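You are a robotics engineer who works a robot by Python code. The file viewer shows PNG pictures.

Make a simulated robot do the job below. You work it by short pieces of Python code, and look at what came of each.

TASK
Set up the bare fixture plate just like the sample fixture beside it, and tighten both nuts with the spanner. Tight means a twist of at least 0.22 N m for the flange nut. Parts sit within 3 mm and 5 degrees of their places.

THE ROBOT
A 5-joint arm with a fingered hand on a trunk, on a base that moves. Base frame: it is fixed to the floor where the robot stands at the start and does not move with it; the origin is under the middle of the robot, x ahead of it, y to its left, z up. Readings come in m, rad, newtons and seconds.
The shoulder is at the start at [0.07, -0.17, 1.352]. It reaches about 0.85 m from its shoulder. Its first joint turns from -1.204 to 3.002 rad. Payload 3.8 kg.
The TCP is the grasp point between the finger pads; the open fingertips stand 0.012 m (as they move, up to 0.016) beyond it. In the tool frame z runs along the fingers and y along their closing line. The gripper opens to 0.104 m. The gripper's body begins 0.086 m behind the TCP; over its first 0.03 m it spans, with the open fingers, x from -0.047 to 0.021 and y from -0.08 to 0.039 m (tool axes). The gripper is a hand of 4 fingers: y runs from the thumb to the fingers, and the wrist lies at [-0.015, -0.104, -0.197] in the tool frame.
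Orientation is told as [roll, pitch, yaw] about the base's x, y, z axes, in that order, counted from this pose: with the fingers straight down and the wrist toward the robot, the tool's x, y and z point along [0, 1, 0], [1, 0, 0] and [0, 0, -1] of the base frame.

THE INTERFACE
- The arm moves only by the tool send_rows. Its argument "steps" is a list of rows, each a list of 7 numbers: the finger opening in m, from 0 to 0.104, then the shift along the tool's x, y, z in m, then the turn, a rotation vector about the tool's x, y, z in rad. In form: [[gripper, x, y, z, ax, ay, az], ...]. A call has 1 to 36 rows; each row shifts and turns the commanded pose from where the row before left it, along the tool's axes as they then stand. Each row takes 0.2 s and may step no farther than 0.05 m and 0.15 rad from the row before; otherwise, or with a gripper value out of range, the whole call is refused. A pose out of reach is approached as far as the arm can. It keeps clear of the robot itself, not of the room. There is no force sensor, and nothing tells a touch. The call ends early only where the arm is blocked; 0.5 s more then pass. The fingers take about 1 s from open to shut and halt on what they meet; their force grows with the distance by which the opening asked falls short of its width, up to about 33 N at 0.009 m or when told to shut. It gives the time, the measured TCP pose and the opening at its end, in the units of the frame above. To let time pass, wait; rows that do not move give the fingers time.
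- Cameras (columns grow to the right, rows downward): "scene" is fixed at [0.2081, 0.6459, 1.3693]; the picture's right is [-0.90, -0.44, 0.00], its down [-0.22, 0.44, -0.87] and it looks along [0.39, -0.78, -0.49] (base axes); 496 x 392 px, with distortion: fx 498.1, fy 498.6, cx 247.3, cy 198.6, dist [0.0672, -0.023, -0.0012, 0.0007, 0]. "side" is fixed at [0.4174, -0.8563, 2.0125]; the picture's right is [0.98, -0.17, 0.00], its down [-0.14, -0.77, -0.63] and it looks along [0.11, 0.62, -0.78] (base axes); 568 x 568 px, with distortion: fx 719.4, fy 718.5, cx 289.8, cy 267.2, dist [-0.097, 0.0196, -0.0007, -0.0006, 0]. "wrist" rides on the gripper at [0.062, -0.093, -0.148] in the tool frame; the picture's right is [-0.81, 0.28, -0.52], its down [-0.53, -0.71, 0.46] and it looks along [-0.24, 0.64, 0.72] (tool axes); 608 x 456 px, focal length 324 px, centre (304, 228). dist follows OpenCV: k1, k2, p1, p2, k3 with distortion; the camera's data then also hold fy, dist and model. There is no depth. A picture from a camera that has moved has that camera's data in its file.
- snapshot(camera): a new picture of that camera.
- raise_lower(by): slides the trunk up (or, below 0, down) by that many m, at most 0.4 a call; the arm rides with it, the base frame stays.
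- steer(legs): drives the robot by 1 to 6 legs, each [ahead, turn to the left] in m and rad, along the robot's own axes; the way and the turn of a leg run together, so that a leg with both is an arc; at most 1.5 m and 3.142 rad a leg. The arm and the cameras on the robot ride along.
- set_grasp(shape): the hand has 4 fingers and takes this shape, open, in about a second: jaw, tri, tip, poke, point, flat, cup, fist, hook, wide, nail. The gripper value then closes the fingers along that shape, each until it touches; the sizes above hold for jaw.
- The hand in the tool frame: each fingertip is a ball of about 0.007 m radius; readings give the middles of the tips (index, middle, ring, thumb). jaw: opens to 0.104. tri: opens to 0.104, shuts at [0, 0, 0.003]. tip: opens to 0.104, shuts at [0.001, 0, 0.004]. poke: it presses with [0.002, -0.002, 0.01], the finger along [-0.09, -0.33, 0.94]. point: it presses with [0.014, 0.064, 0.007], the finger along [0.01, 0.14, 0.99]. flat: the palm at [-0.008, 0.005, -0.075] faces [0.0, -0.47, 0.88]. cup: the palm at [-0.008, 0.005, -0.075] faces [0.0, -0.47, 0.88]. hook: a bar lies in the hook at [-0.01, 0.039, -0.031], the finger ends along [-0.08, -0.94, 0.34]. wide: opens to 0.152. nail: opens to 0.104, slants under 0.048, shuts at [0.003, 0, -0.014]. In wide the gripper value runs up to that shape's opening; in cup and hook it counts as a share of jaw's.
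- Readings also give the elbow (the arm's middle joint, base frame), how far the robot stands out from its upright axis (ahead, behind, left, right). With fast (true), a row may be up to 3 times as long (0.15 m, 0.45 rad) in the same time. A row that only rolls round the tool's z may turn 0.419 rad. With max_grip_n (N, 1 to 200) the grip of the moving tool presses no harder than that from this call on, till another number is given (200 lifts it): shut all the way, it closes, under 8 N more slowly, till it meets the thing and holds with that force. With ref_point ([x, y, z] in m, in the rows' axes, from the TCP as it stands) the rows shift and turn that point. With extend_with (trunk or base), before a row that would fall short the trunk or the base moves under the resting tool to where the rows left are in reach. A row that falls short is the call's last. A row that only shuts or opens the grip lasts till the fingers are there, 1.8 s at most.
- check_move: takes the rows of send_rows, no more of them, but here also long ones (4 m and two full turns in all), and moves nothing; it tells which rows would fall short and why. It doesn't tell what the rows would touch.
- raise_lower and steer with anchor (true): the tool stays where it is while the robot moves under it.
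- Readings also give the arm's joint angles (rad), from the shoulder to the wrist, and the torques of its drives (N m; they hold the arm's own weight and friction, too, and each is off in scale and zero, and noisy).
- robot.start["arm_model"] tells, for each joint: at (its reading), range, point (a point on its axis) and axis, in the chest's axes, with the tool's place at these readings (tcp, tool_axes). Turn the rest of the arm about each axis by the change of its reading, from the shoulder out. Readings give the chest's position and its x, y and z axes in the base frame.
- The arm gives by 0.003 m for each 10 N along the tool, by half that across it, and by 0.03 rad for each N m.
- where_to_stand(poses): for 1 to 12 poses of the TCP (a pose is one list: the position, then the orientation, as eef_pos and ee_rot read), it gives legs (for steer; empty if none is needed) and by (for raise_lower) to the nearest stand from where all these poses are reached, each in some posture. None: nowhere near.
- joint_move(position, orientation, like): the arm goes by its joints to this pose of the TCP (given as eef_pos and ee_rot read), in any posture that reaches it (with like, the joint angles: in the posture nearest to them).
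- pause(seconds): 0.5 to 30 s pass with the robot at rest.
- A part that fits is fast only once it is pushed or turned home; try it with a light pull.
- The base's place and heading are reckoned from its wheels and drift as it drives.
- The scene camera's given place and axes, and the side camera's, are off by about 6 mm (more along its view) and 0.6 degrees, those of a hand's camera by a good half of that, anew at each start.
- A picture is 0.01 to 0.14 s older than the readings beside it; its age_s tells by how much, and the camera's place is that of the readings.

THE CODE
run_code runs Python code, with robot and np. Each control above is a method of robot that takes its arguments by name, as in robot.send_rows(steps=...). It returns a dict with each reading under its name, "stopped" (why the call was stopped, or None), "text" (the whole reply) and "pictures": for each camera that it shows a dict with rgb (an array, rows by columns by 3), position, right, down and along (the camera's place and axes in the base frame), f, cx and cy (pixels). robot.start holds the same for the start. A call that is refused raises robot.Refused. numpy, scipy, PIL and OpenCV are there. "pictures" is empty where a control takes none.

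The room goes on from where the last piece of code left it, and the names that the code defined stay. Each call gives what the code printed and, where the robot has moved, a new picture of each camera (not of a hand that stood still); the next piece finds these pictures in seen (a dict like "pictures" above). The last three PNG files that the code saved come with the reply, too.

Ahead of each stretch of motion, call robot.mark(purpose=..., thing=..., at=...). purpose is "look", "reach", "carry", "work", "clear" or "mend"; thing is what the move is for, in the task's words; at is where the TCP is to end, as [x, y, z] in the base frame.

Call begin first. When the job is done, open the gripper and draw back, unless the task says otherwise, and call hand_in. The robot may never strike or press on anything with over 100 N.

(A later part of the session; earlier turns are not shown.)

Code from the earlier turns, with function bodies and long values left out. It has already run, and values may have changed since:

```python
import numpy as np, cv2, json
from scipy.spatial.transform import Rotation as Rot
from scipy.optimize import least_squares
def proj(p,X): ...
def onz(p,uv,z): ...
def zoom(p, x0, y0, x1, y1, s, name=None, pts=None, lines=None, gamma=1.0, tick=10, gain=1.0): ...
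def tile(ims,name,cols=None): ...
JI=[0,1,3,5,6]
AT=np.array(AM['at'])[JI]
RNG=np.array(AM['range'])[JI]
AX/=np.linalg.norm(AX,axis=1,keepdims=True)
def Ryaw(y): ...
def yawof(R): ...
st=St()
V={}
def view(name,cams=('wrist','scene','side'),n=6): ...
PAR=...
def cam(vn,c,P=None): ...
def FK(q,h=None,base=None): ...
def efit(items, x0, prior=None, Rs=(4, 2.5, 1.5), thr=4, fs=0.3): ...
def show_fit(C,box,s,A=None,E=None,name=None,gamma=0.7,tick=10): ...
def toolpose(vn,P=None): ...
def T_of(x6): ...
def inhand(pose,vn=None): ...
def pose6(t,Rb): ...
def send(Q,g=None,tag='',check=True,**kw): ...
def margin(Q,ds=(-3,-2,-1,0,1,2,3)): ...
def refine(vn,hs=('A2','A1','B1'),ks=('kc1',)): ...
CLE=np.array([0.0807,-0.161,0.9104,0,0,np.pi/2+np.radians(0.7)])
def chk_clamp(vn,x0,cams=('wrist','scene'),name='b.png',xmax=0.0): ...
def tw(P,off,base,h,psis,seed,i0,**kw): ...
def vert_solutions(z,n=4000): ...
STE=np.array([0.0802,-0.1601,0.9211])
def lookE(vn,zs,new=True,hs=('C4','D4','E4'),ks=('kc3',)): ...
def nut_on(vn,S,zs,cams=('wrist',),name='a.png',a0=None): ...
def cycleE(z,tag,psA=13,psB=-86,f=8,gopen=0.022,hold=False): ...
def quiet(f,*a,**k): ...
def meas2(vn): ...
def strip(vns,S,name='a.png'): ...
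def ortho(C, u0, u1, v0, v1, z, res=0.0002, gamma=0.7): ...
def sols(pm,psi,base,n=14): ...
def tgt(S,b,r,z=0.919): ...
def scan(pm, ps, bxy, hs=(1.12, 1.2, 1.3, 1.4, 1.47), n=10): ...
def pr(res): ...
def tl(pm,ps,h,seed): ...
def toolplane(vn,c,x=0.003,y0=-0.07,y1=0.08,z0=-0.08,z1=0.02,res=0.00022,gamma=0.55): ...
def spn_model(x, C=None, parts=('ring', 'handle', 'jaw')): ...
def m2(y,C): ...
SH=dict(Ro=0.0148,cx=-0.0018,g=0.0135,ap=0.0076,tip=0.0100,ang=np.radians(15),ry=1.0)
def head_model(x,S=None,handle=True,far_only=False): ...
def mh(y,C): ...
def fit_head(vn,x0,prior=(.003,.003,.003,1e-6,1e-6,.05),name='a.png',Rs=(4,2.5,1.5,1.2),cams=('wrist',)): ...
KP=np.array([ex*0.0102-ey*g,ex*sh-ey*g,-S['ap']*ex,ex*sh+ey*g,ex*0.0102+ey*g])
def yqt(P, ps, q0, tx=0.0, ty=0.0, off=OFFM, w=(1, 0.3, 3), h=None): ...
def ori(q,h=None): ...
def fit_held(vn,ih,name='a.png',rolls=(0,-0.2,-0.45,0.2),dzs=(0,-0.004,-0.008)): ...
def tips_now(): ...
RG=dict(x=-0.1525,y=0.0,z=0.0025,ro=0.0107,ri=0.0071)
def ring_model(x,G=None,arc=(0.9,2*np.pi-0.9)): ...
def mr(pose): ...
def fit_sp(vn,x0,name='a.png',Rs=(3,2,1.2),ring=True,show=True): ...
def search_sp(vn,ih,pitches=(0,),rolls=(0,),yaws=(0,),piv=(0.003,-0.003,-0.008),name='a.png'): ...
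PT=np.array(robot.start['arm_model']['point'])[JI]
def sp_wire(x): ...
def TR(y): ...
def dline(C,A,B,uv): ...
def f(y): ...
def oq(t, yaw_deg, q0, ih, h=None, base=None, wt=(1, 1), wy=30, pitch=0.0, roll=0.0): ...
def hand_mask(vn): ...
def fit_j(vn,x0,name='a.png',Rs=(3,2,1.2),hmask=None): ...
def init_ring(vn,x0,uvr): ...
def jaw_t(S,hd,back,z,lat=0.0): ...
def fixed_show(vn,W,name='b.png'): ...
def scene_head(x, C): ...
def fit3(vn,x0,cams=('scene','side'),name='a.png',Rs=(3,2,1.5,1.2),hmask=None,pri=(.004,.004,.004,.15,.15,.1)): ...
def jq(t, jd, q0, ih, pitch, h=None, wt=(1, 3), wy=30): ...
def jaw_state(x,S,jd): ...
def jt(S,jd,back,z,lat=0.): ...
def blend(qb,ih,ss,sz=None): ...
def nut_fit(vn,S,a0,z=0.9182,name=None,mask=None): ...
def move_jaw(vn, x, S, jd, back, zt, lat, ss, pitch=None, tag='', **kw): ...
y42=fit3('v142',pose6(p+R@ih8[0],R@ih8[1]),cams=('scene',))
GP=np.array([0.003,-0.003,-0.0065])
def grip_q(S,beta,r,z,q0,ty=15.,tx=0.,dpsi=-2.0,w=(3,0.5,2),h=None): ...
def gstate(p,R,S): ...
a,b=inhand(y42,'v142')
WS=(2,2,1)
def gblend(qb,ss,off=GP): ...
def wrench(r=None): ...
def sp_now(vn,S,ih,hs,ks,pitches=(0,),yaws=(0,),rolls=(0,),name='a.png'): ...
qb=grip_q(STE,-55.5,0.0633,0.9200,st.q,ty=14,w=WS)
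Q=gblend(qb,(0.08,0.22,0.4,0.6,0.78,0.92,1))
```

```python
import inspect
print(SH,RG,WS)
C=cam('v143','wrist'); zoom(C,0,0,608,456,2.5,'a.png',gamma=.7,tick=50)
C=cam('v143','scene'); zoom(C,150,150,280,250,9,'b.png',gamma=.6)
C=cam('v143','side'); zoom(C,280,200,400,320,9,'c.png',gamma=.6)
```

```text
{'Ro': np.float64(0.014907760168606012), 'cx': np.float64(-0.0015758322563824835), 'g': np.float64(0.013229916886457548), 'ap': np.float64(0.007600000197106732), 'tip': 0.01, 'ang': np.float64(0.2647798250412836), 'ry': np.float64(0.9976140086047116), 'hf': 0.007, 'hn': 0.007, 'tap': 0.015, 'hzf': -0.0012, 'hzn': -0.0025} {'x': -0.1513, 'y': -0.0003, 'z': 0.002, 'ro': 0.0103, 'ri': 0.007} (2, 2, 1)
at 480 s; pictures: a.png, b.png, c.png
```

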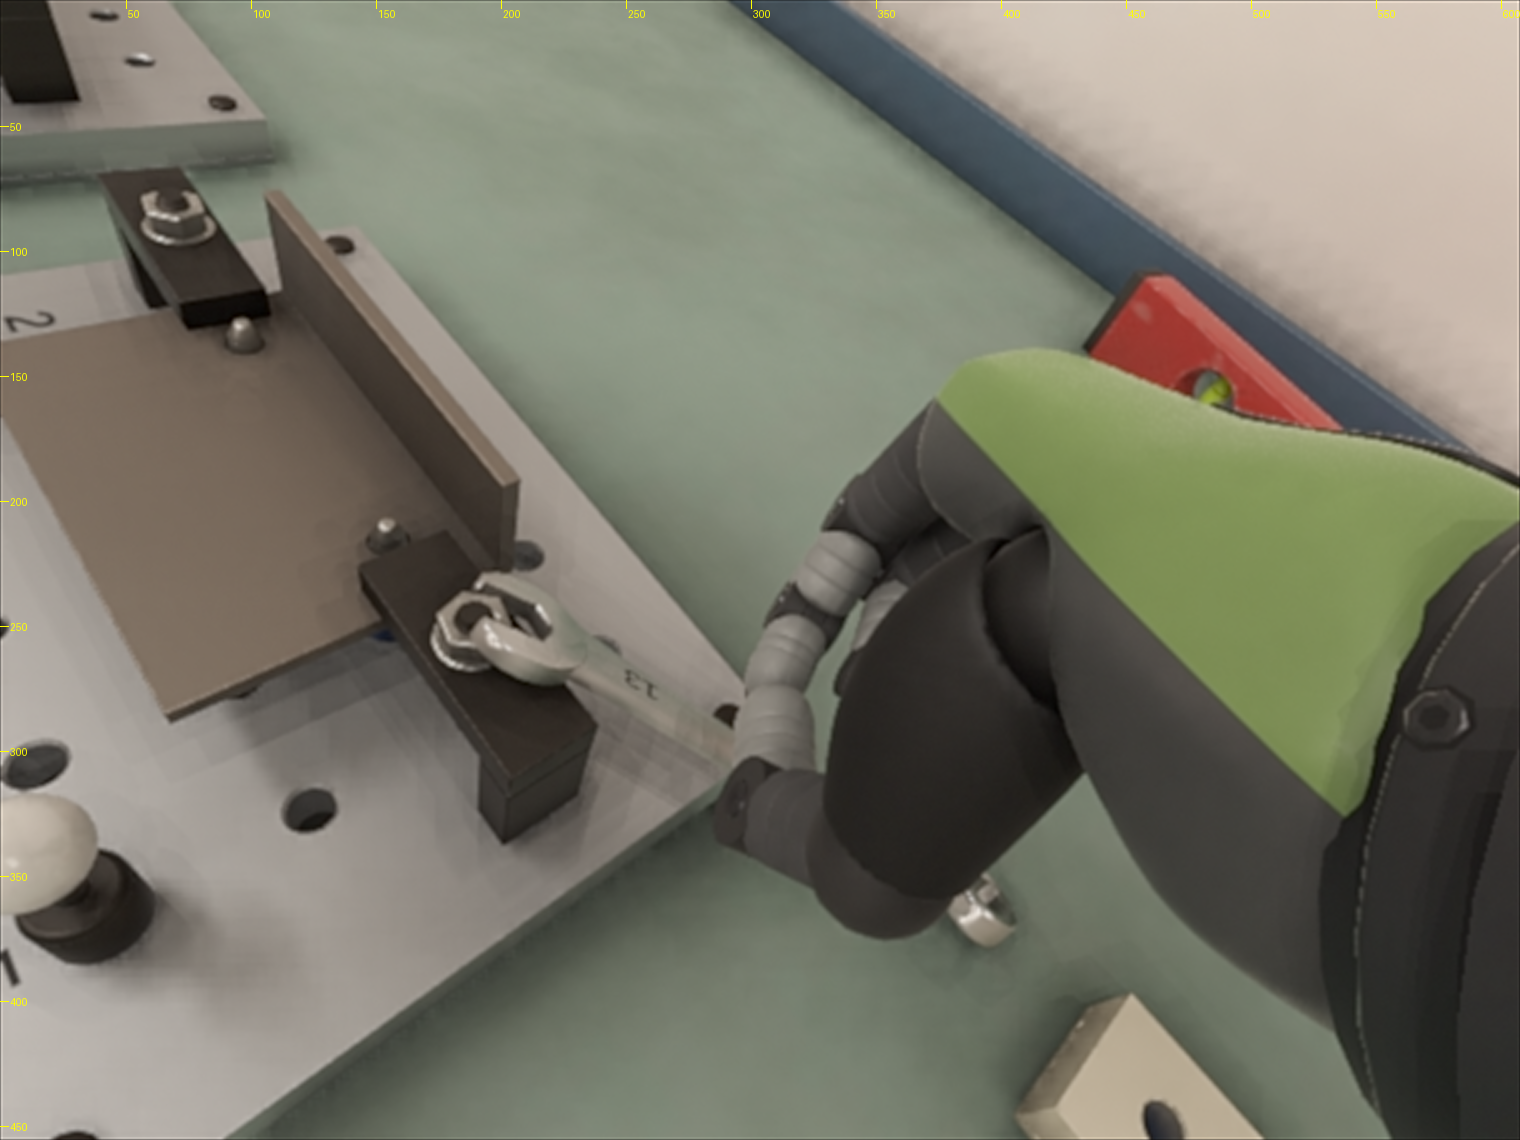

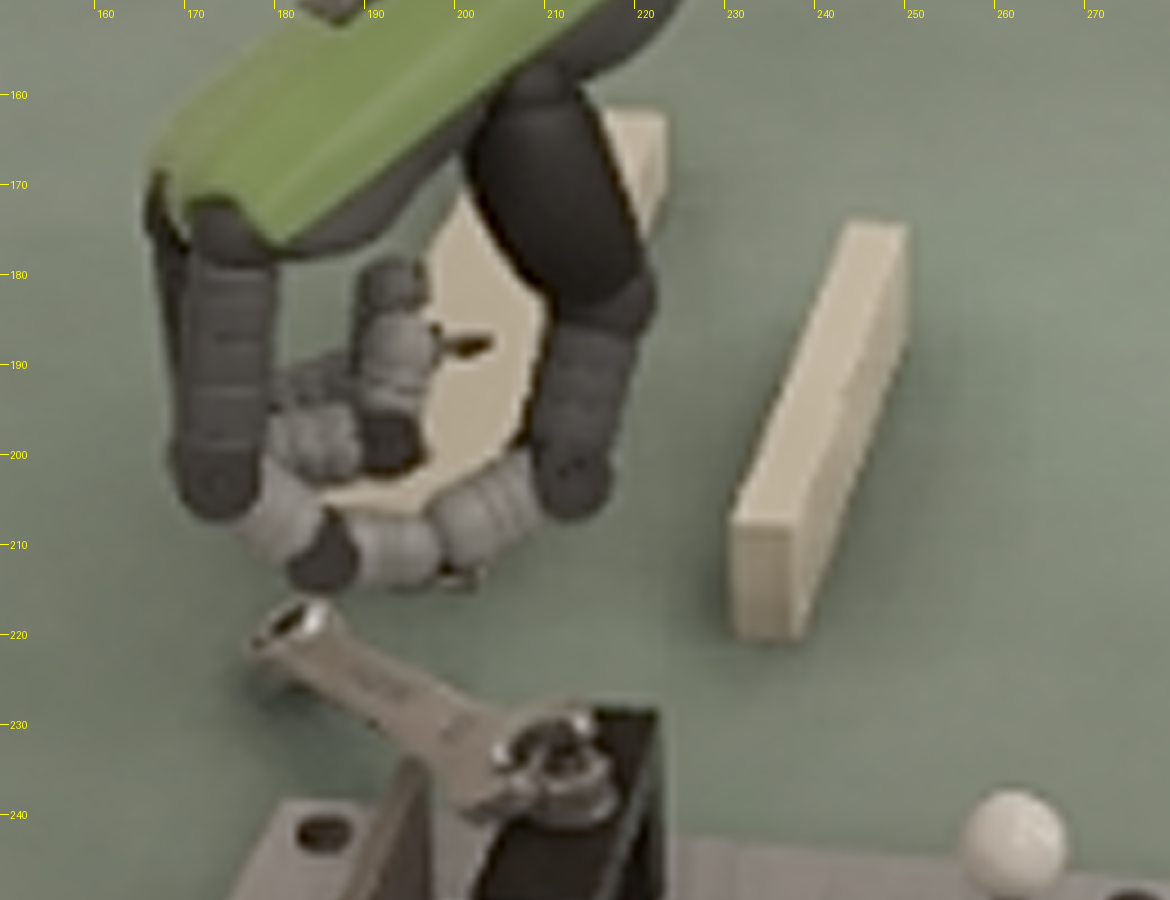

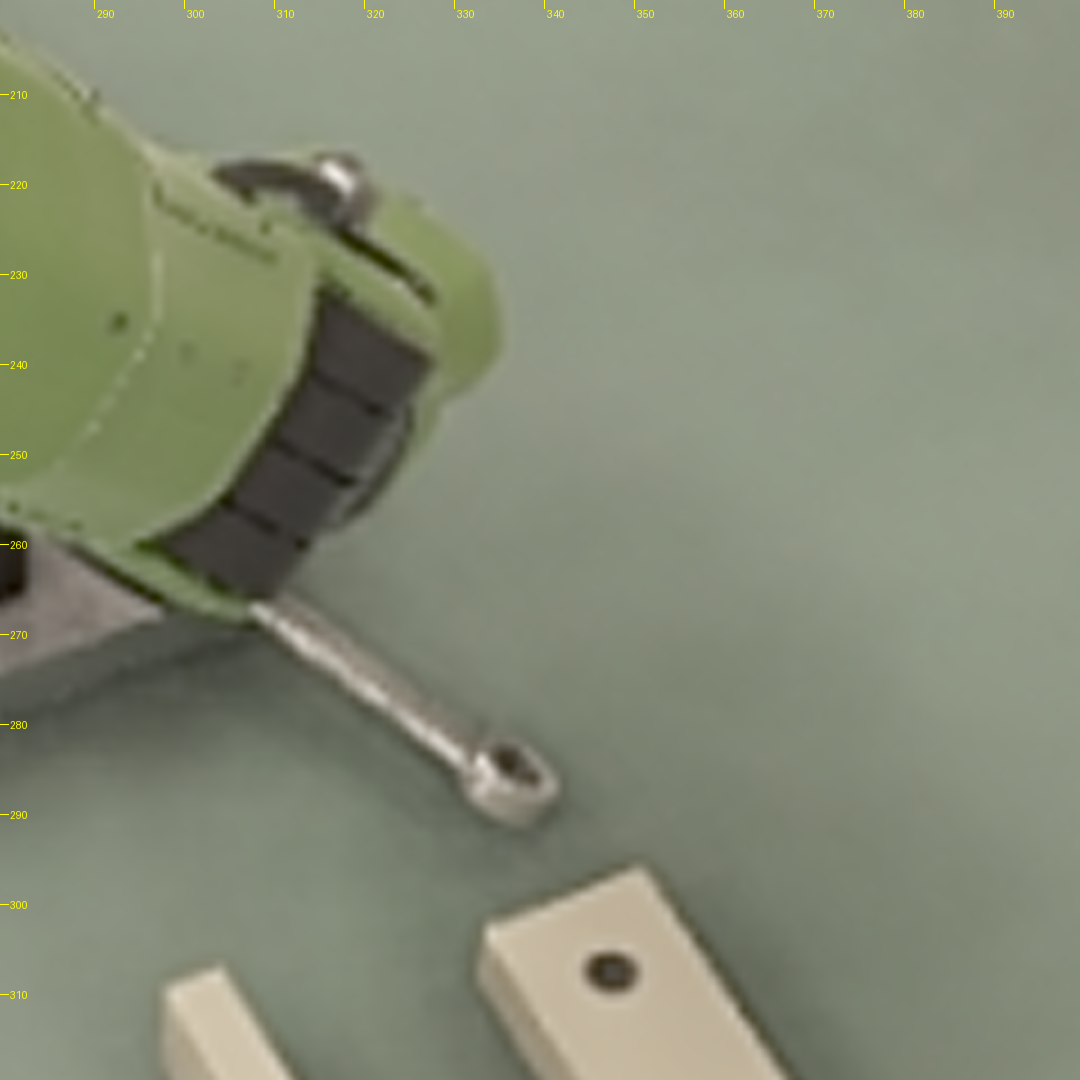

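```python
print(PAR.get('Dv143'),PAR.get('Dv142'))
C=cam('v143','wrist'); zoom(C,165,215,305,315,10,'a.png',gamma=.7); zoom(C,365,335,425,395,14,'b.png',gamma=.7)
```

```text
[-0.0001  0.0001  0.      0.0001  0.0001 -0.    ] [-0.0003 -0.0001 -0.0009 -0.0007 -0.0006 -0.0014]
at 480 s; pictures: a.png, b.png
```

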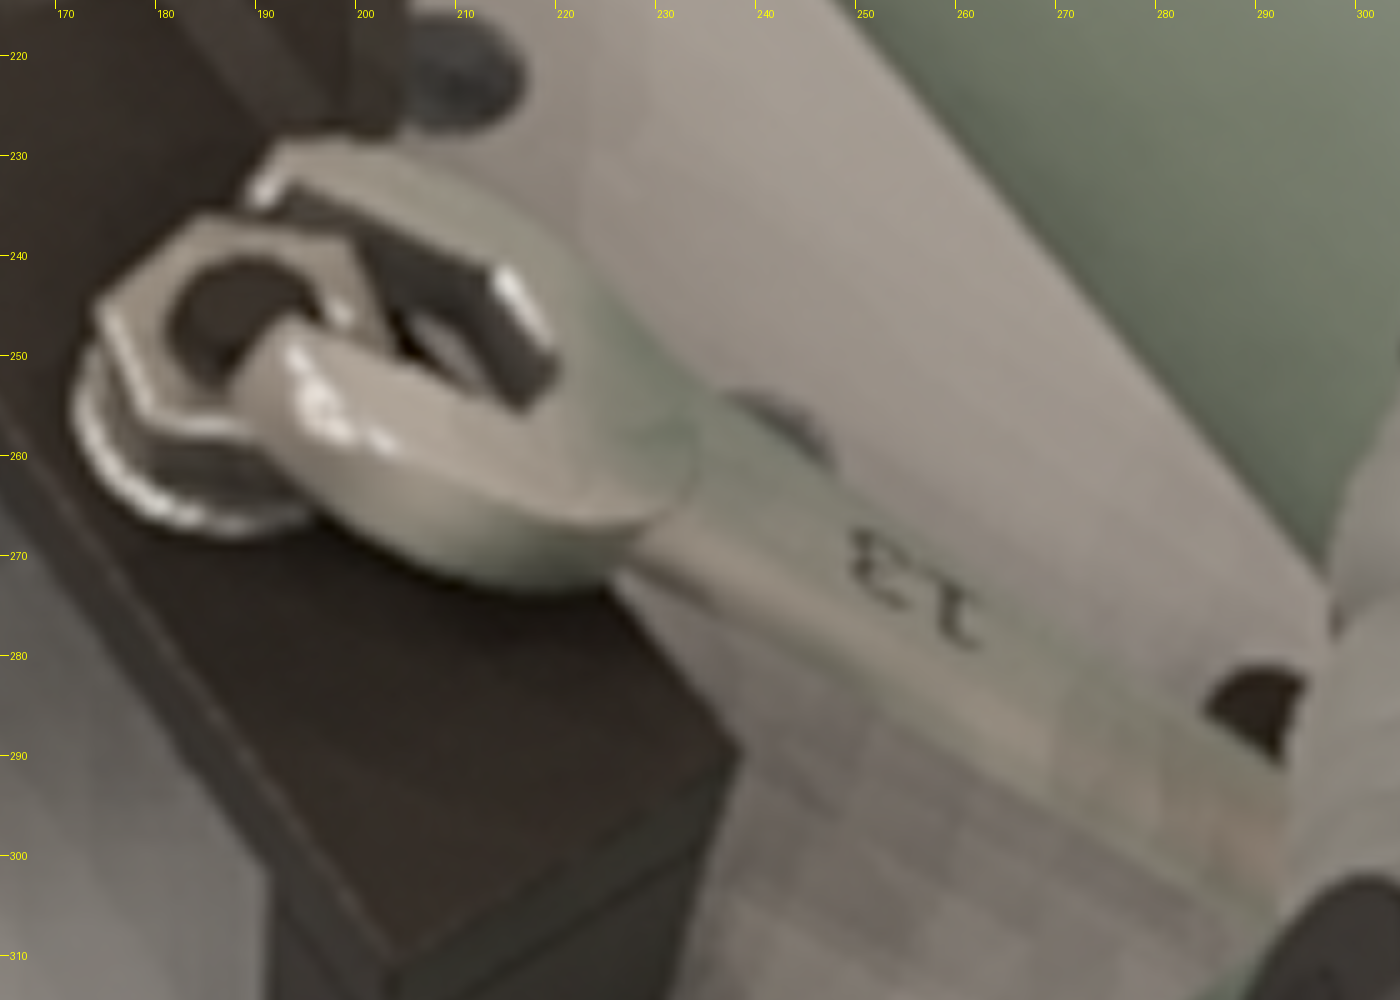

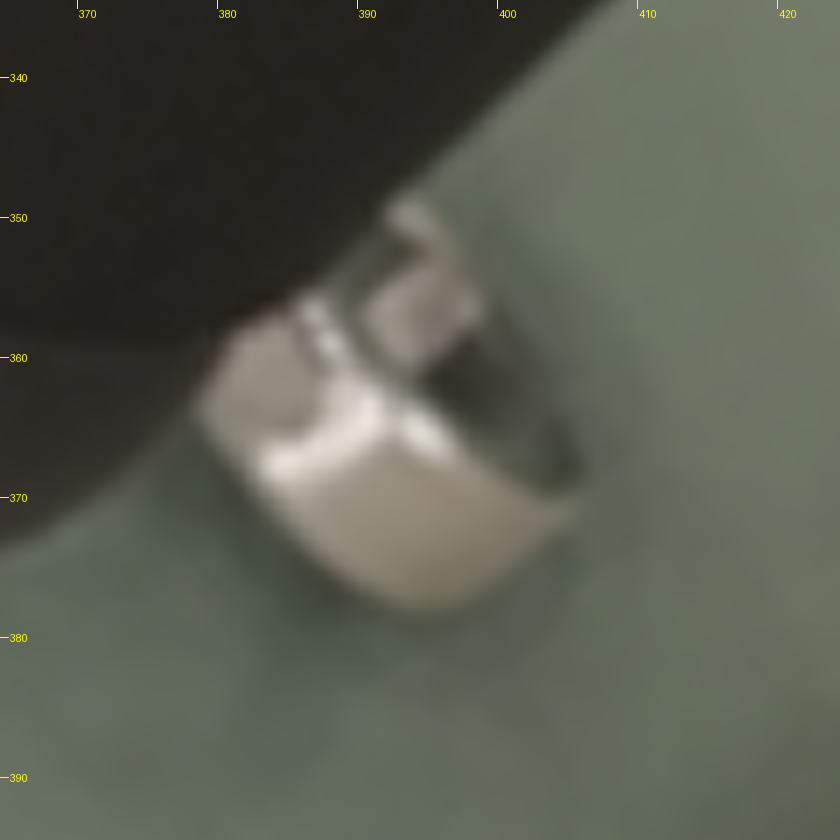

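```python
vn='v143'
quiet(refine,vn,hs=('E4','D4','E2','E1')[:3],ks=('kc3','kc2')); print(PAR['D'+vn])
Cw,Cs,Cd=[cam(vn,c) for c in ('wrist','scene','side')]
uvk=np.array([[193.5,232.5],[215,241],[220.5,251],[216.5,256],[194.5,246.3]])
rc=np.array([-0.1513,-0.0003,0.0015])
def f(y):
    t,R=TR(y); r=[(proj(Cw,t+KP@R.T)-uvk).ravel()]
    c=t+R@rc
    r+=[(proj(Cw,c)[0]-[398,360])*.5,(proj(Cd,c)[0]-[336,284.3])*.7,(proj(Cs,c)[0]-[181.5,218.8])*.7]
    return np.concatenate(r)
so=least_squares(f,[0.088,-0.168,0.918,np.radians(124),np.radians(22),np.radians(30)],x_scale=[.001]*3+[.02]*3); y=so.x
print(y[:3],np.degrees(y[3:]),so.fun.round(1)); t,R=TR(y); x43=pose6(t,R); print('ring',t+R@rc)
W=sp_wire(x43); print('lowest',W[np.argmin(W[:,2])])
show_fit(Cw,(160,200,430,400),6,W,name='a.png'); fixed_show(vn,W)
```

```text
[-0.0001  0.0001  0.      0.0001  0.0001 -0.    ]
[ 0.0912 -0.1632  0.9157] [123.6667  20.3598  29.3115] [-0.2 -0.6  0.2  1.   1.2  0.3  0.  -0.1 -1.2 -0.5 -0.4 -0.2  1.   0.7 -0.2 -0.1]
ring [ 0.1709 -0.281   0.8641]
lowest [ 0.1745 -0.2809  0.8512]
at 480 s; pictures: a.png, b.png
```

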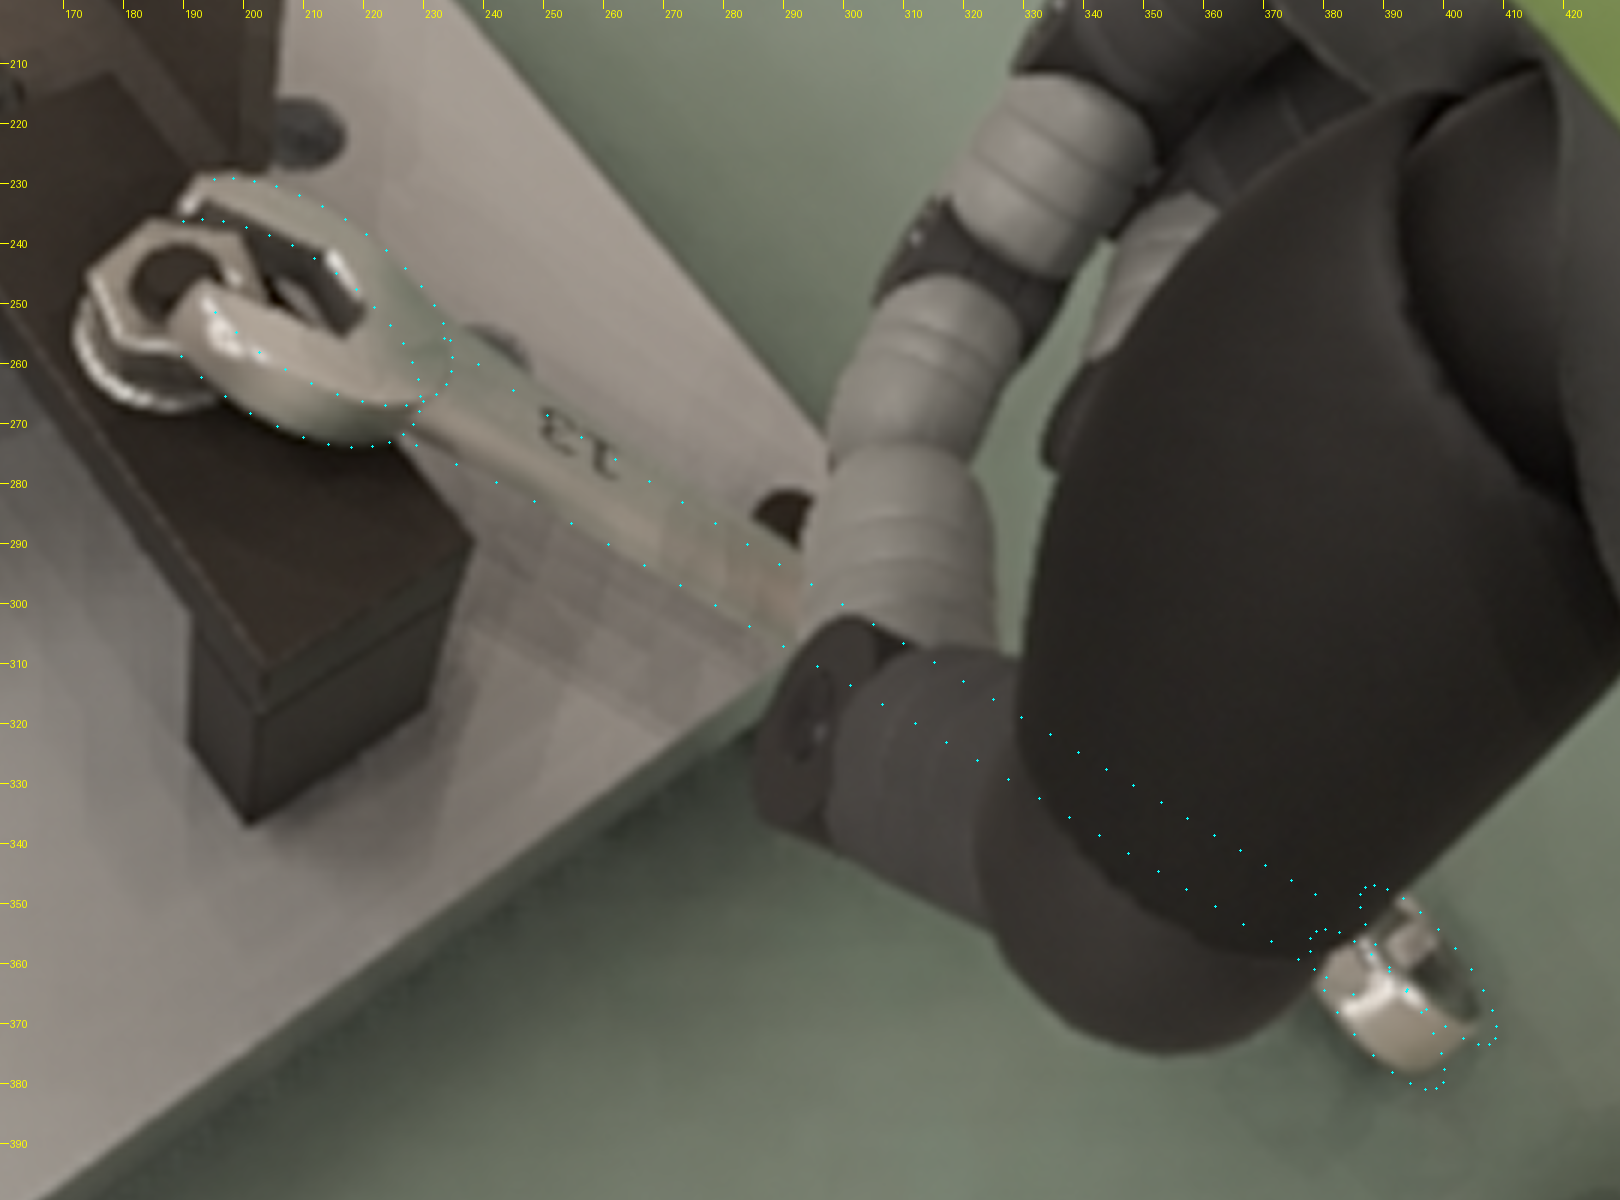

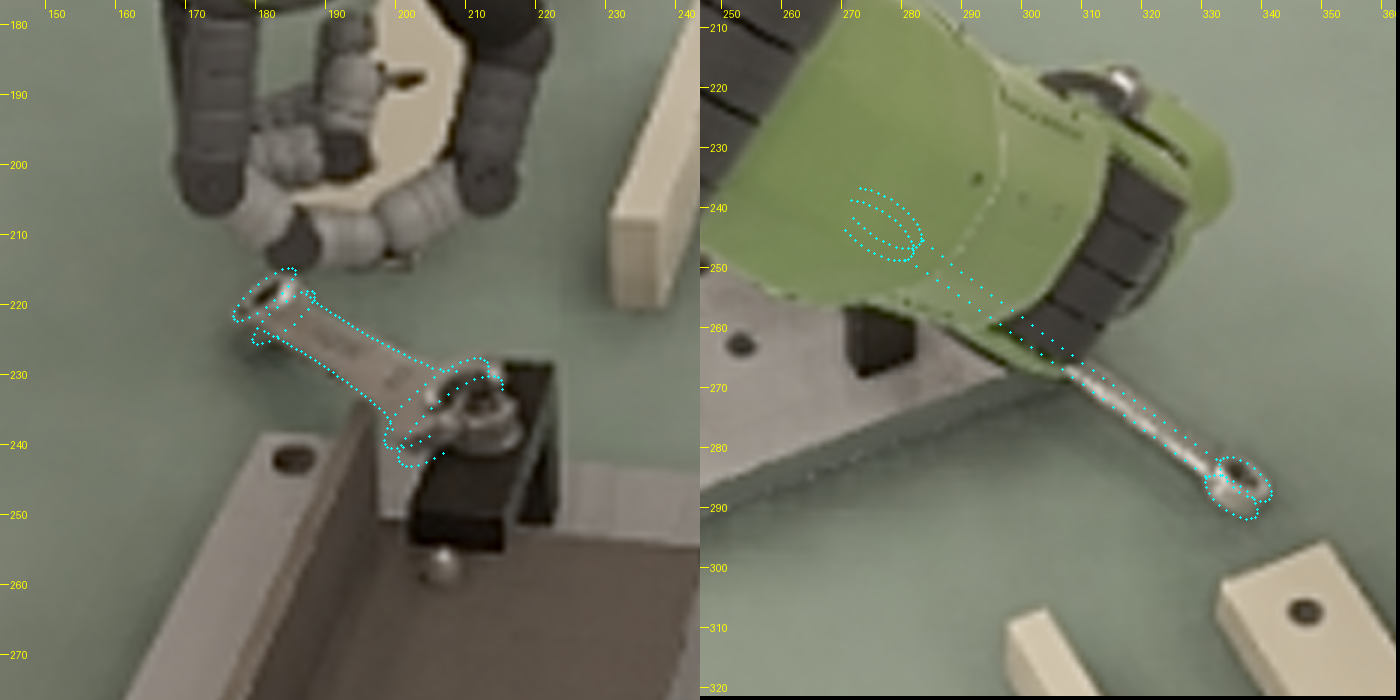

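```python
import time
print(RNG); print(AX,PT,AT)
import re
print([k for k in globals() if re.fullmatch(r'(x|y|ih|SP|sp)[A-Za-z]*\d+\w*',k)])
for k in list(V)[-36:]:
    r=V[k]['r']; ft=np.array(r['fingertips'])[[0,3]]*1000; p,R=toolpose(k); m=p+R@(ft.mean(0)/1000)
    print(k,'t %.0f'%r.get('time',0),ft.round(1).tolist(),'sep %.1f'%np.linalg.norm(ft[0]-ft[1]),m.round(4),ori(V[k]['qr'],V[k]['h'])[:2])
print(st.r.keys())
```

```text
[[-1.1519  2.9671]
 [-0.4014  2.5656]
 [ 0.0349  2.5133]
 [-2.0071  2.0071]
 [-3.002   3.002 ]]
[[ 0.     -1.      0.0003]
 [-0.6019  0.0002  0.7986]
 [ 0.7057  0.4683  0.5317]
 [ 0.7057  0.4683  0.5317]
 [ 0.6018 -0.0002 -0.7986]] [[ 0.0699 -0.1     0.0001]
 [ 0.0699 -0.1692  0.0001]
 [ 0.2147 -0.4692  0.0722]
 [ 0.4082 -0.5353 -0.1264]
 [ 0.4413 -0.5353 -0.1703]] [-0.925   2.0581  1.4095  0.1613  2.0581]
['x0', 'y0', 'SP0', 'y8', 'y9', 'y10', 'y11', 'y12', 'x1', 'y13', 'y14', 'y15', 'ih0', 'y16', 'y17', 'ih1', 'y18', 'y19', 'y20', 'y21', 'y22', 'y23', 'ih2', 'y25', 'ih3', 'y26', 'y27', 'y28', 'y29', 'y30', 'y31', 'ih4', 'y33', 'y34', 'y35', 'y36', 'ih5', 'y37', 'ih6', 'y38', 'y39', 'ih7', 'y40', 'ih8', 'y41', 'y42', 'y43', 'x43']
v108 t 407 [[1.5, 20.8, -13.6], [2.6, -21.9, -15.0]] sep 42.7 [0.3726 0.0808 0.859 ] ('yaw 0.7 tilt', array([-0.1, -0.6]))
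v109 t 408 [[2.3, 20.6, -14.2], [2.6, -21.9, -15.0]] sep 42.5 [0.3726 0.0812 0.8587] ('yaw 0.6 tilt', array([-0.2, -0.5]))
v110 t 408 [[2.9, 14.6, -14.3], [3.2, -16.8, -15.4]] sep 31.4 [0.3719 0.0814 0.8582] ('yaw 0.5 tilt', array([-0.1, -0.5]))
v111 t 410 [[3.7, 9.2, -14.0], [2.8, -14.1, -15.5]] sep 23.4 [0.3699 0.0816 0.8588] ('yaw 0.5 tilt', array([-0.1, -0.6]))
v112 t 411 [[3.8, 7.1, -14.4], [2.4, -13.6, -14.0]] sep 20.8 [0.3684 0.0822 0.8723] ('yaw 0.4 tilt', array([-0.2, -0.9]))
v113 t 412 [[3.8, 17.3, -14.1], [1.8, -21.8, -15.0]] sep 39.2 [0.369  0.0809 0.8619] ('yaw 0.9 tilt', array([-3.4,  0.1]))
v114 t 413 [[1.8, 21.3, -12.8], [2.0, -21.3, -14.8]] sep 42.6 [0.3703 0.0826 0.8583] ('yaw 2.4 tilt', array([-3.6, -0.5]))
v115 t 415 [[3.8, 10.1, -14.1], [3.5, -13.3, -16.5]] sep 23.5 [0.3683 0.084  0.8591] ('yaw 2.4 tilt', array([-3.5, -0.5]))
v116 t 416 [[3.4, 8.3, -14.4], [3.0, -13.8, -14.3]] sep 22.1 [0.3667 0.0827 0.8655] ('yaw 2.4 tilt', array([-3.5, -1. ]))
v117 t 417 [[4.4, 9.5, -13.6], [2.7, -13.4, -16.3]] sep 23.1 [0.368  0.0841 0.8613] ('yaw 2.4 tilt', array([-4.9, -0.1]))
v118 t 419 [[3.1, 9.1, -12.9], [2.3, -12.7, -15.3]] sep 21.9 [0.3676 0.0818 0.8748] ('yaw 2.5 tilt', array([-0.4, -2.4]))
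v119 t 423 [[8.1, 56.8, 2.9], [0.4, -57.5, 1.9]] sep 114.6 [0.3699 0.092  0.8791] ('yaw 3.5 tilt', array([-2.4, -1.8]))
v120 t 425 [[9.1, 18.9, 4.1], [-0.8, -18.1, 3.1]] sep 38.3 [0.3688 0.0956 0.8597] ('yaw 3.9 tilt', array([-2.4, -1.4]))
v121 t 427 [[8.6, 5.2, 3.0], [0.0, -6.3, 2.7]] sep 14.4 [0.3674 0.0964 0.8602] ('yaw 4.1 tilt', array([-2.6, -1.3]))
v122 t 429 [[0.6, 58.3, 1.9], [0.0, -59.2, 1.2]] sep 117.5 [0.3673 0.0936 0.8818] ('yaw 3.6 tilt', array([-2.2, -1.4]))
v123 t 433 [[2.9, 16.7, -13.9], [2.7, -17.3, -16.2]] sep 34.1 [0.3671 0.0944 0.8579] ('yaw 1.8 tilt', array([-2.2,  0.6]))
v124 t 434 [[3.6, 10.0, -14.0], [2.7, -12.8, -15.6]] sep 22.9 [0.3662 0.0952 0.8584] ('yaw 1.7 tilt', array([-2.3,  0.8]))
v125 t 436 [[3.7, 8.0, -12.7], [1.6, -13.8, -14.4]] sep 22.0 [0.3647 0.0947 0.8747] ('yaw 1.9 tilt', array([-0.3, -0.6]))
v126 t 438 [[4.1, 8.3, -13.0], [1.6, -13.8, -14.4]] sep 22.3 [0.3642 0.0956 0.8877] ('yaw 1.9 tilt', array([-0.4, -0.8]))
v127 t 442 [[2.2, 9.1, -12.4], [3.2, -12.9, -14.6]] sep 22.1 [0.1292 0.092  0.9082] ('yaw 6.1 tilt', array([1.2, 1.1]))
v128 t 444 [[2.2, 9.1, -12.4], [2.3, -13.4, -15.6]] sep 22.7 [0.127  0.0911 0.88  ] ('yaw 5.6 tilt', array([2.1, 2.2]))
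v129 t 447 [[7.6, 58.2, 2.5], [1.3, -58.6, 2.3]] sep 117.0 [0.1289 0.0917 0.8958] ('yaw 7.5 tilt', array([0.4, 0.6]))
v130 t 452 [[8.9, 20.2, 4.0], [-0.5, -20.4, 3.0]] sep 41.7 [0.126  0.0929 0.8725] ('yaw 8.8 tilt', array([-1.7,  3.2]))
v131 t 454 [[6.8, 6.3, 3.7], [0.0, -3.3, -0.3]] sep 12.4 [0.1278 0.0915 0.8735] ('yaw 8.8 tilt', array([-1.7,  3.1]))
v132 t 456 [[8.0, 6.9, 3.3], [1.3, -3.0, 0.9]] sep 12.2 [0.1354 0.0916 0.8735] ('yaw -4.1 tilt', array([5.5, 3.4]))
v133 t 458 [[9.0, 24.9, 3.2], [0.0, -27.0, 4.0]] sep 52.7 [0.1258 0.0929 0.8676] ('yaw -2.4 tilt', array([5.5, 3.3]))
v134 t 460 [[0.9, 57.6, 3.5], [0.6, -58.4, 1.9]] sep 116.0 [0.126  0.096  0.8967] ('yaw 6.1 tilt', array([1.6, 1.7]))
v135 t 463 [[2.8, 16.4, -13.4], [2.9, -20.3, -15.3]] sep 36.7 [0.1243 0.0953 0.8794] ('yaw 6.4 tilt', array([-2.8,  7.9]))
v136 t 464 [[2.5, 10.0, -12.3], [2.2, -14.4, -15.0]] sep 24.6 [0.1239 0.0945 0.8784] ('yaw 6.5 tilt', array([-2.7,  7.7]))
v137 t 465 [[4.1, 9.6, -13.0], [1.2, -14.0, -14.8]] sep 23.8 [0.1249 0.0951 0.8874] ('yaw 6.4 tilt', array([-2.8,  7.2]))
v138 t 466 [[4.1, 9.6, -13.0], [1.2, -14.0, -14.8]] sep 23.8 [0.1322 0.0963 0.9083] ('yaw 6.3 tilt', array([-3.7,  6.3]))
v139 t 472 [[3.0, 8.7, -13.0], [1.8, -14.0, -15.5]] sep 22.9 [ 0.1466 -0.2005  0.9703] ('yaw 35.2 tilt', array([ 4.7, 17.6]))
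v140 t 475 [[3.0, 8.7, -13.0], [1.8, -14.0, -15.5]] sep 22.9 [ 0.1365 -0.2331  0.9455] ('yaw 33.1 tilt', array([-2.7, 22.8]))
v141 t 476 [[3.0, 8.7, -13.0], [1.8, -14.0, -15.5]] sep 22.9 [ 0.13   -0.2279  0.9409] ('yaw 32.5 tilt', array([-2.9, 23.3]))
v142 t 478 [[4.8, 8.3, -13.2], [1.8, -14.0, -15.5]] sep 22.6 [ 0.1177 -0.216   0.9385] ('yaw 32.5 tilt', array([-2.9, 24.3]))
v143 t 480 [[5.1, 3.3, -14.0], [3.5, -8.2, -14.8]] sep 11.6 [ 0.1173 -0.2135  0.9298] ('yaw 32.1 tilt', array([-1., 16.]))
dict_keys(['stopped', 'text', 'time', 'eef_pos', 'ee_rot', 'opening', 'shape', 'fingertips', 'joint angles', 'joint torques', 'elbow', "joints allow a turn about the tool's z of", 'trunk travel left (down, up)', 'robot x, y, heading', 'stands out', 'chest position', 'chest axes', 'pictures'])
at 480 s; pictures: none, as the robot has not moved
```

```python
def xsec(x,vn):
    t,R=inhand(x,vn); ft=np.array(V[vn]['r']['fingertips'])[[0,3]]; m=ft.mean(0)
    o=t+R@[0,0,-0.00275]; s=(m[0]-o[0])/R[0,0]; c=o+s*R[:,0]
    e=[c+k*0.0066*R[:,1] for k in (-1,1)]
    return 'r %.1f centre-mid y %.1f z %.1f | pitch %.1f roll %.1f yaw %.1f| idx edge-ball %s thumb edge-ball %s sep %.1f'%(-s*1000,(c-m)[1]*1000,(c-m)[2]*1000,np.degrees(np.arcsin(-R[2,0])),np.degrees(np.arcsin(-R[2,1])),np.degrees(R[1,0]),((e[0]-ft[0])[1:]*1000).round(1),((e[1]-ft[1])[1:]*1000).round(1),np.linalg.norm(ft[0]-ft[1])*1000)
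for i in range(8,43):
    n='y%d'%i; vn='v%d'%(100+i)
    if n in globals() and vn in V and len(np.ravel(globals()[n]))==6:
        try: print(n,xsec(globals()[n],vn))
        except Exception as e: print(n,e)
for n in range(9):
    k='ih%d'%n; ih=globals()[k]; print(k,(ih[0]*1000).round(1),np.degrees([ih[1][1,0],np.arcsin(-ih[1][2,0]),-ih[1][2,1]]).round(1))
nut_fit('v143',STE,49.5,mask=lambda c:c[:,0]<190); chk_clamp('v143',CLE,cams=('wrist',),xmax=0.03)
```

```text
y8 r 86.7 centre-mid y -2.7 z 5.2 | pitch 0.6 roll 0.1 yaw -0.0| idx edge-ball [-17.5   4.5] thumb edge-ball [12.   5.9] sep 42.7
y9 r 86.4 centre-mid y -2.5 z 4.9 | pitch 0.5 roll 0.2 yaw 0.2| idx edge-ball [-17.1   4.5] thumb edge-ball [12.2  5.3] sep 42.5
y10 r 85.7 centre-mid y -1.4 z 5.4 | pitch 0.5 roll 0.1 yaw 0.1| idx edge-ball [-10.5   4.9] thumb edge-ball [7.7 5.9] sep 31.4
y11 r 85.8 centre-mid y 0.6 z 5.7 | pitch 0.6 roll 0.1 yaw -0.1| idx edge-ball [-4.4  4.9] thumb edge-ball [5.7 6.4] sep 23.4
y12 r 82.7 centre-mid y -14.3 z -0.2 | pitch -1.6 roll 10.1 yaw 11.4| idx edge-ball [-18.3   1.2] thumb edge-ball [-10.3  -1.6] sep 20.8
y13 r 86.3 centre-mid y -1.0 z 8.1 | pitch 0.1 roll 3.4 yaw -4.0| idx edge-ball [-14.    8.1] thumb edge-ball [12.   8.2] sep 39.2
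y14 r 85.3 centre-mid y -2.1 z 4.5 | pitch 0.7 roll 3.6 yaw -2.5| idx edge-ball [-16.8   3.9] thumb edge-ball [12.6  5. ] sep 42.6
y15 r 83.7 centre-mid y -0.8 z 4.9 | pitch -0.1 roll 3.2 yaw -1.7| idx edge-ball [-5.9  4.1] thumb edge-ball [4.4 5.7] sep 23.5
y16 r 84.2 centre-mid y -0.4 z 6.6 | pitch -0.5 roll -15.9 yaw -3.5| idx edge-ball [-5.1  4.9] thumb edge-ball [4.3 8.4] sep 22.1
y17 r 83.1 centre-mid y -1.4 z 5.0 | pitch -0.5 roll 0.4 yaw -4.1| idx edge-ball [-6.3  3.7] thumb edge-ball [3.5 6.3] sep 23.1
y18 r 84.6 centre-mid y -1.7 z 3.7 | pitch -7.5 roll -1.5 yaw -1.0| idx edge-ball [-6.   2.3] thumb edge-ball [2.6 5.1] sep 21.9
y19 r 75.0 centre-mid y -4.8 z 25.2 | pitch 1.9 roll 2.4 yaw -0.6| idx edge-ball [-55.3  24.9] thumb edge-ball [45.8 25.4] sep 114.6
y20 r 70.6 centre-mid y -2.0 z 5.9 | pitch 1.4 roll 2.4 yaw -0.2| idx edge-ball [-13.9   5.6] thumb edge-ball [9.9 6.1] sep 38.3
y21 r 70.2 centre-mid y -1.4 z 7.9 | pitch 0.4 roll 2.3 yaw 0.4| idx edge-ball [-0.5  8. ] thumb edge-ball [-2.2  7.7] sep 14.4
y22 r 73.8 centre-mid y -3.2 z 28.0 | pitch 1.4 roll 2.2 yaw -0.3| idx edge-ball [-55.3  27.9] thumb edge-ball [49.  28.1] sep 117.5
y23 r 71.3 centre-mid y -0.9 z 4.1 | pitch -0.5 roll 2.2 yaw -2.3| idx edge-ball [-11.3   3.2] thumb edge-ball [9.5 5. ] sep 34.1
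y25 r 71.0 centre-mid y -0.7 z 6.0 | pitch -9.8 roll -10.9 yaw -1.9| idx edge-ball [-5.1  3.9] thumb edge-ball [3.8 8.1] sep 22.0
y26 r 70.6 centre-mid y -1.0 z 6.7 | pitch -10.2 roll -14.9 yaw -1.4| idx edge-ball [-5.7  4.3] thumb edge-ball [3.7 9.1] sep 22.3
y27 r 70.8 centre-mid y -0.7 z 6.1 | pitch -12.8 roll -1.3 yaw -2.2| idx edge-ball [-5.1  4.9] thumb edge-ball [3.7 7.4] sep 22.1
y28 r 71.4 centre-mid y -0.3 z 7.3 | pitch -2.5 roll -4.5 yaw -2.0| idx edge-ball [-5.   5.2] thumb edge-ball [4.4 9.4] sep 22.7
y29 r 70.8 centre-mid y -4.0 z 22.6 | pitch -1.4 roll -0.1 yaw 0.2| idx edge-ball [-55.8  22.4] thumb edge-ball [47.8 22.7] sep 117.0
y30 r 70.2 centre-mid y -0.4 z 0.1 | pitch -3.4 roll 2.0 yaw 1.1| idx edge-ball [-14.1  -0.2] thumb edge-ball [13.3  0.3] sep 41.7
y31 r 69.3 centre-mid y -54.8 z -55.5 | pitch -6.3 roll 36.7 yaw 16.9| idx edge-ball [-54.7 -53.6] thumb edge-ball [-54.9 -57.5] sep 12.4
y33 r 69.2 centre-mid y -1.0 z -5.9 | pitch -4.9 roll -4.1 yaw -10.4| idx edge-ball [-20.5  -6. ] thumb edge-ball [18.5 -5.8] sep 52.7
y34 r 65.5 centre-mid y -1.1 z 23.1 | pitch -3.1 roll -1.9 yaw -1.6| idx edge-ball [-52.5  22.1] thumb edge-ball [50.3 24.1] sep 116.0
y35 r 65.3 centre-mid y 0.9 z 7.6 | pitch -8.0 roll 2.9 yaw -1.4| idx edge-ball [-10.8   6.9] thumb edge-ball [12.7  8.2] sep 36.7
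y36 r 65.8 centre-mid y 0.1 z 8.9 | pitch -7.3 roll 3.3 yaw -1.6| idx edge-ball [-5.6  7.9] thumb edge-ball [5.7 9.8] sep 24.6
y37 r 65.7 centre-mid y 0.3 z 7.9 | pitch -12.6 roll -0.7 yaw -4.4| idx edge-ball [-5.   6.9] thumb edge-ball [5.5 8.9] sep 23.8
y38 r 65.7 centre-mid y -1.0 z 8.0 | pitch -13.5 roll -1.7 yaw -3.0| idx edge-ball [-6.2  7. ] thumb edge-ball [4.2 9.1] sep 23.8
y39 r 66.0 centre-mid y -3.3 z 7.2 | pitch -34.7 roll -0.2 yaw 0.2| idx edge-ball [-8.   5.9] thumb edge-ball [1.5 8.5] sep 22.9
y40 r 64.9 centre-mid y -2.7 z 8.4 | pitch -35.1 roll 0.0 yaw -0.6| idx edge-ball [-7.4  7.2] thumb edge-ball [2.1 9.7] sep 22.9
y41 r 64.6 centre-mid y -1.0 z 9.5 | pitch -34.6 roll 1.0 yaw -1.8| idx edge-ball [-5.8  8.4] thumb edge-ball [ 3.7 10.7] sep 22.9
y42 r 63.5 centre-mid y -0.9 z 9.8 | pitch -35.6 roll 0.0 yaw -1.5| idx edge-ball [-5.4  8.6] thumb edge-ball [ 3.7 10.9] sep 22.6
ih0 [ 87.3  -4.7 -13. ] [-1.7 -0.1  3.2]
ih1 [ 86.5  -9.3 -11.9] [-4.1 -0.5  0.4]
ih2 [ 74.   -4.6 -11.5] [-2.1 -0.7  2.3]
ih3 [72.8 -6.3  2.9] [ -1.4 -10.2 -14.8]
ih4 [ 68.9 -31.2 -48.4] [16.9 -6.3 34.3]
ih5 [67.9 -3.8  0.9] [-1.6 -7.3  3.3]
ih6 [67.1 -6.7  6.8] [ -3.  -13.5  -1.7]
ih7 [58.2 -5.7 28.2] [  0.2 -34.7  -0.2]
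ih8 [57.1 -5.7 29.7] [ -1.8 -34.6   1. ]
v143 nut offset [0.23 0.21] flats 49.4 res 0.15
v143 clamp [ 0.0801 -0.1607] yaw off 1.2 0.16 66
at 480 s; pictures: b.png
```

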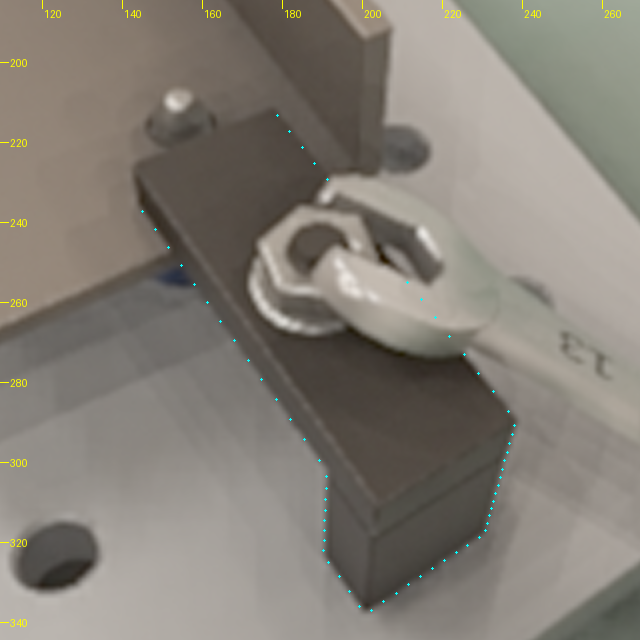

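```python
for i in (8,11,14,15,17,20,23,25,26,27,28,29,30,34,35,36,37,38,39,40,41,42):
    x=globals()['y%d'%i]; vn='v%d'%(100+i); t,R=T_of(x); p,Rt=toolpose(vn); ft=p+np.array(V[vn]['r']['fingertips'])[[0,3]]@Rt.T
    s=((ft.mean(0)-t)@R[:,0]); c=t+R@[s,0,-0.00275]
    print(i,'head',t.round(4),'pitch %.1f roll %.1f'%(np.degrees(np.arcsin(R[2,0])),np.degrees(np.arcsin(R[2,1]))),'handle z %.4f'%c[2],'balls z',ft[:,2].round(4),'D' ,(PAR.get('D'+vn,np.zeros(6))[:3]*1000).round(1))
ims=[]
for vn in ('v127','v138','v141'):
    C=cam(vn,'wrist'); ims.append(zoom(C,240,215,360,345,5,gamma=.6))
for vn in ('v127','v138','v141'):
    C=cam(vn,'scene'); p,R=toolpose(vn); u,w=proj(C,p+R@GP)[0].astype(int); ims.append(zoom(C,u-30,w-32,u+30,w+33,10,gamma=.6))
tile(ims,'a.png',3)
```

```text
8 head [0.3689 0.1674 0.8565] pitch -0.0 roll 0.0 handle z 0.8537 balls z [0.8583 0.8596] D [0. 0. 0.]
11 head [0.3696 0.1674 0.8559] pitch -0.0 roll -0.0 handle z 0.8531 balls z [0.8581 0.8596] D [0. 0. 0.]
14 head [0.3612 0.1675 0.8565] pitch -0.0 roll 0.0 handle z 0.8537 balls z [0.8587 0.858 ] D [0. 0. 0.]
15 head [0.362  0.1674 0.8559] pitch -0.7 roll -0.3 handle z 0.8542 balls z [0.8587 0.8596] D [0. 0. 0.]
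17 head [0.3574 0.1666 0.8576] pitch -1.0 roll -4.5 handle z 0.8562 balls z [0.861  0.8617] D [0. 0. 0.]
20 head [0.362  0.1657 0.8565] pitch -0.0 roll 0.0 handle z 0.8537 balls z [0.8598 0.8595] D [0. 0. 0.]
23 head [0.3613 0.1655 0.8565] pitch -0.0 roll 0.0 handle z 0.8537 balls z [0.8574 0.8584] D [0. 0. 0.]
25 head [0.3588 0.1647 0.8585] pitch -10.4 roll -11.2 handle z 0.8689 balls z [0.8739 0.8755] D [0. 0. 0.]
26 head [0.3585 0.1652 0.8702] pitch -11.0 roll -15.3 handle z 0.8812 balls z [0.8871 0.8884] D [0. 0. 0.]
27 head [0.1179 0.1611 0.8905] pitch -11.7 roll -0.1 handle z 0.9024 balls z [0.9068 0.9095] D [0. 0. 0.]
28 head [0.1168 0.1621 0.8752] pitch -0.2 roll -2.5 handle z 0.8727 balls z [0.8779 0.882 ] D [0. 0. 0.]
29 head [0.1159 0.1617 0.8749] pitch -0.8 roll 0.2 handle z 0.8732 balls z [0.8953 0.8962] D [0. 0. 0.]
30 head [0.1164 0.1624 0.8749] pitch -0.2 roll 0.3 handle z 0.8724 balls z [0.8729 0.8721] D [0. 0. 0.]
34 head [0.1154 0.1614 0.8749] pitch -1.3 roll -0.3 handle z 0.8737 balls z [0.8942 0.8991] D [0. 0. 0.]
35 head [0.1166 0.1613 0.8746] pitch -0.2 roll -0.1 handle z 0.8720 balls z [0.8794 0.8795] D [0. 0. 0.]
36 head [0.1151 0.1609 0.8728] pitch 0.3 roll 0.4 handle z 0.8697 balls z [0.8777 0.8792] D [0. 0. 0.]
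37 head [0.1131 0.1607 0.8759] pitch -5.6 roll -4.1 handle z 0.8797 balls z [0.8872 0.8875] D [0. 0. 0.]
38 head [0.1213 0.1618 0.8946] pitch -7.4 roll -5.7 handle z 0.9005 balls z [0.9083 0.9083] D [0. 0. 0.]
39 head [ 0.1046 -0.1493  0.9471] pitch -17.0 roll 4.5 handle z 0.9649 balls z [0.9684 0.9723] D [-0.1  0.3 -0.2]
40 head [ 0.0978 -0.1781  0.9264] pitch -12.4 roll -3.0 handle z 0.9387 balls z [0.9452 0.9459] D [-0.1  0.4 -0.2]
41 head [ 0.0919 -0.172   0.922 ] pitch -11.4 roll -2.6 handle z 0.9332 balls z [0.9406 0.9413] D [ 0.2  0.2 -0.2]
42 head [ 0.0804 -0.1605  0.9197] pitch -11.4 roll -3.7 handle z 0.9307 balls z [0.9386 0.9383] D [-0.3 -0.1 -0.9]
at 480 s; pictures: a.png
```

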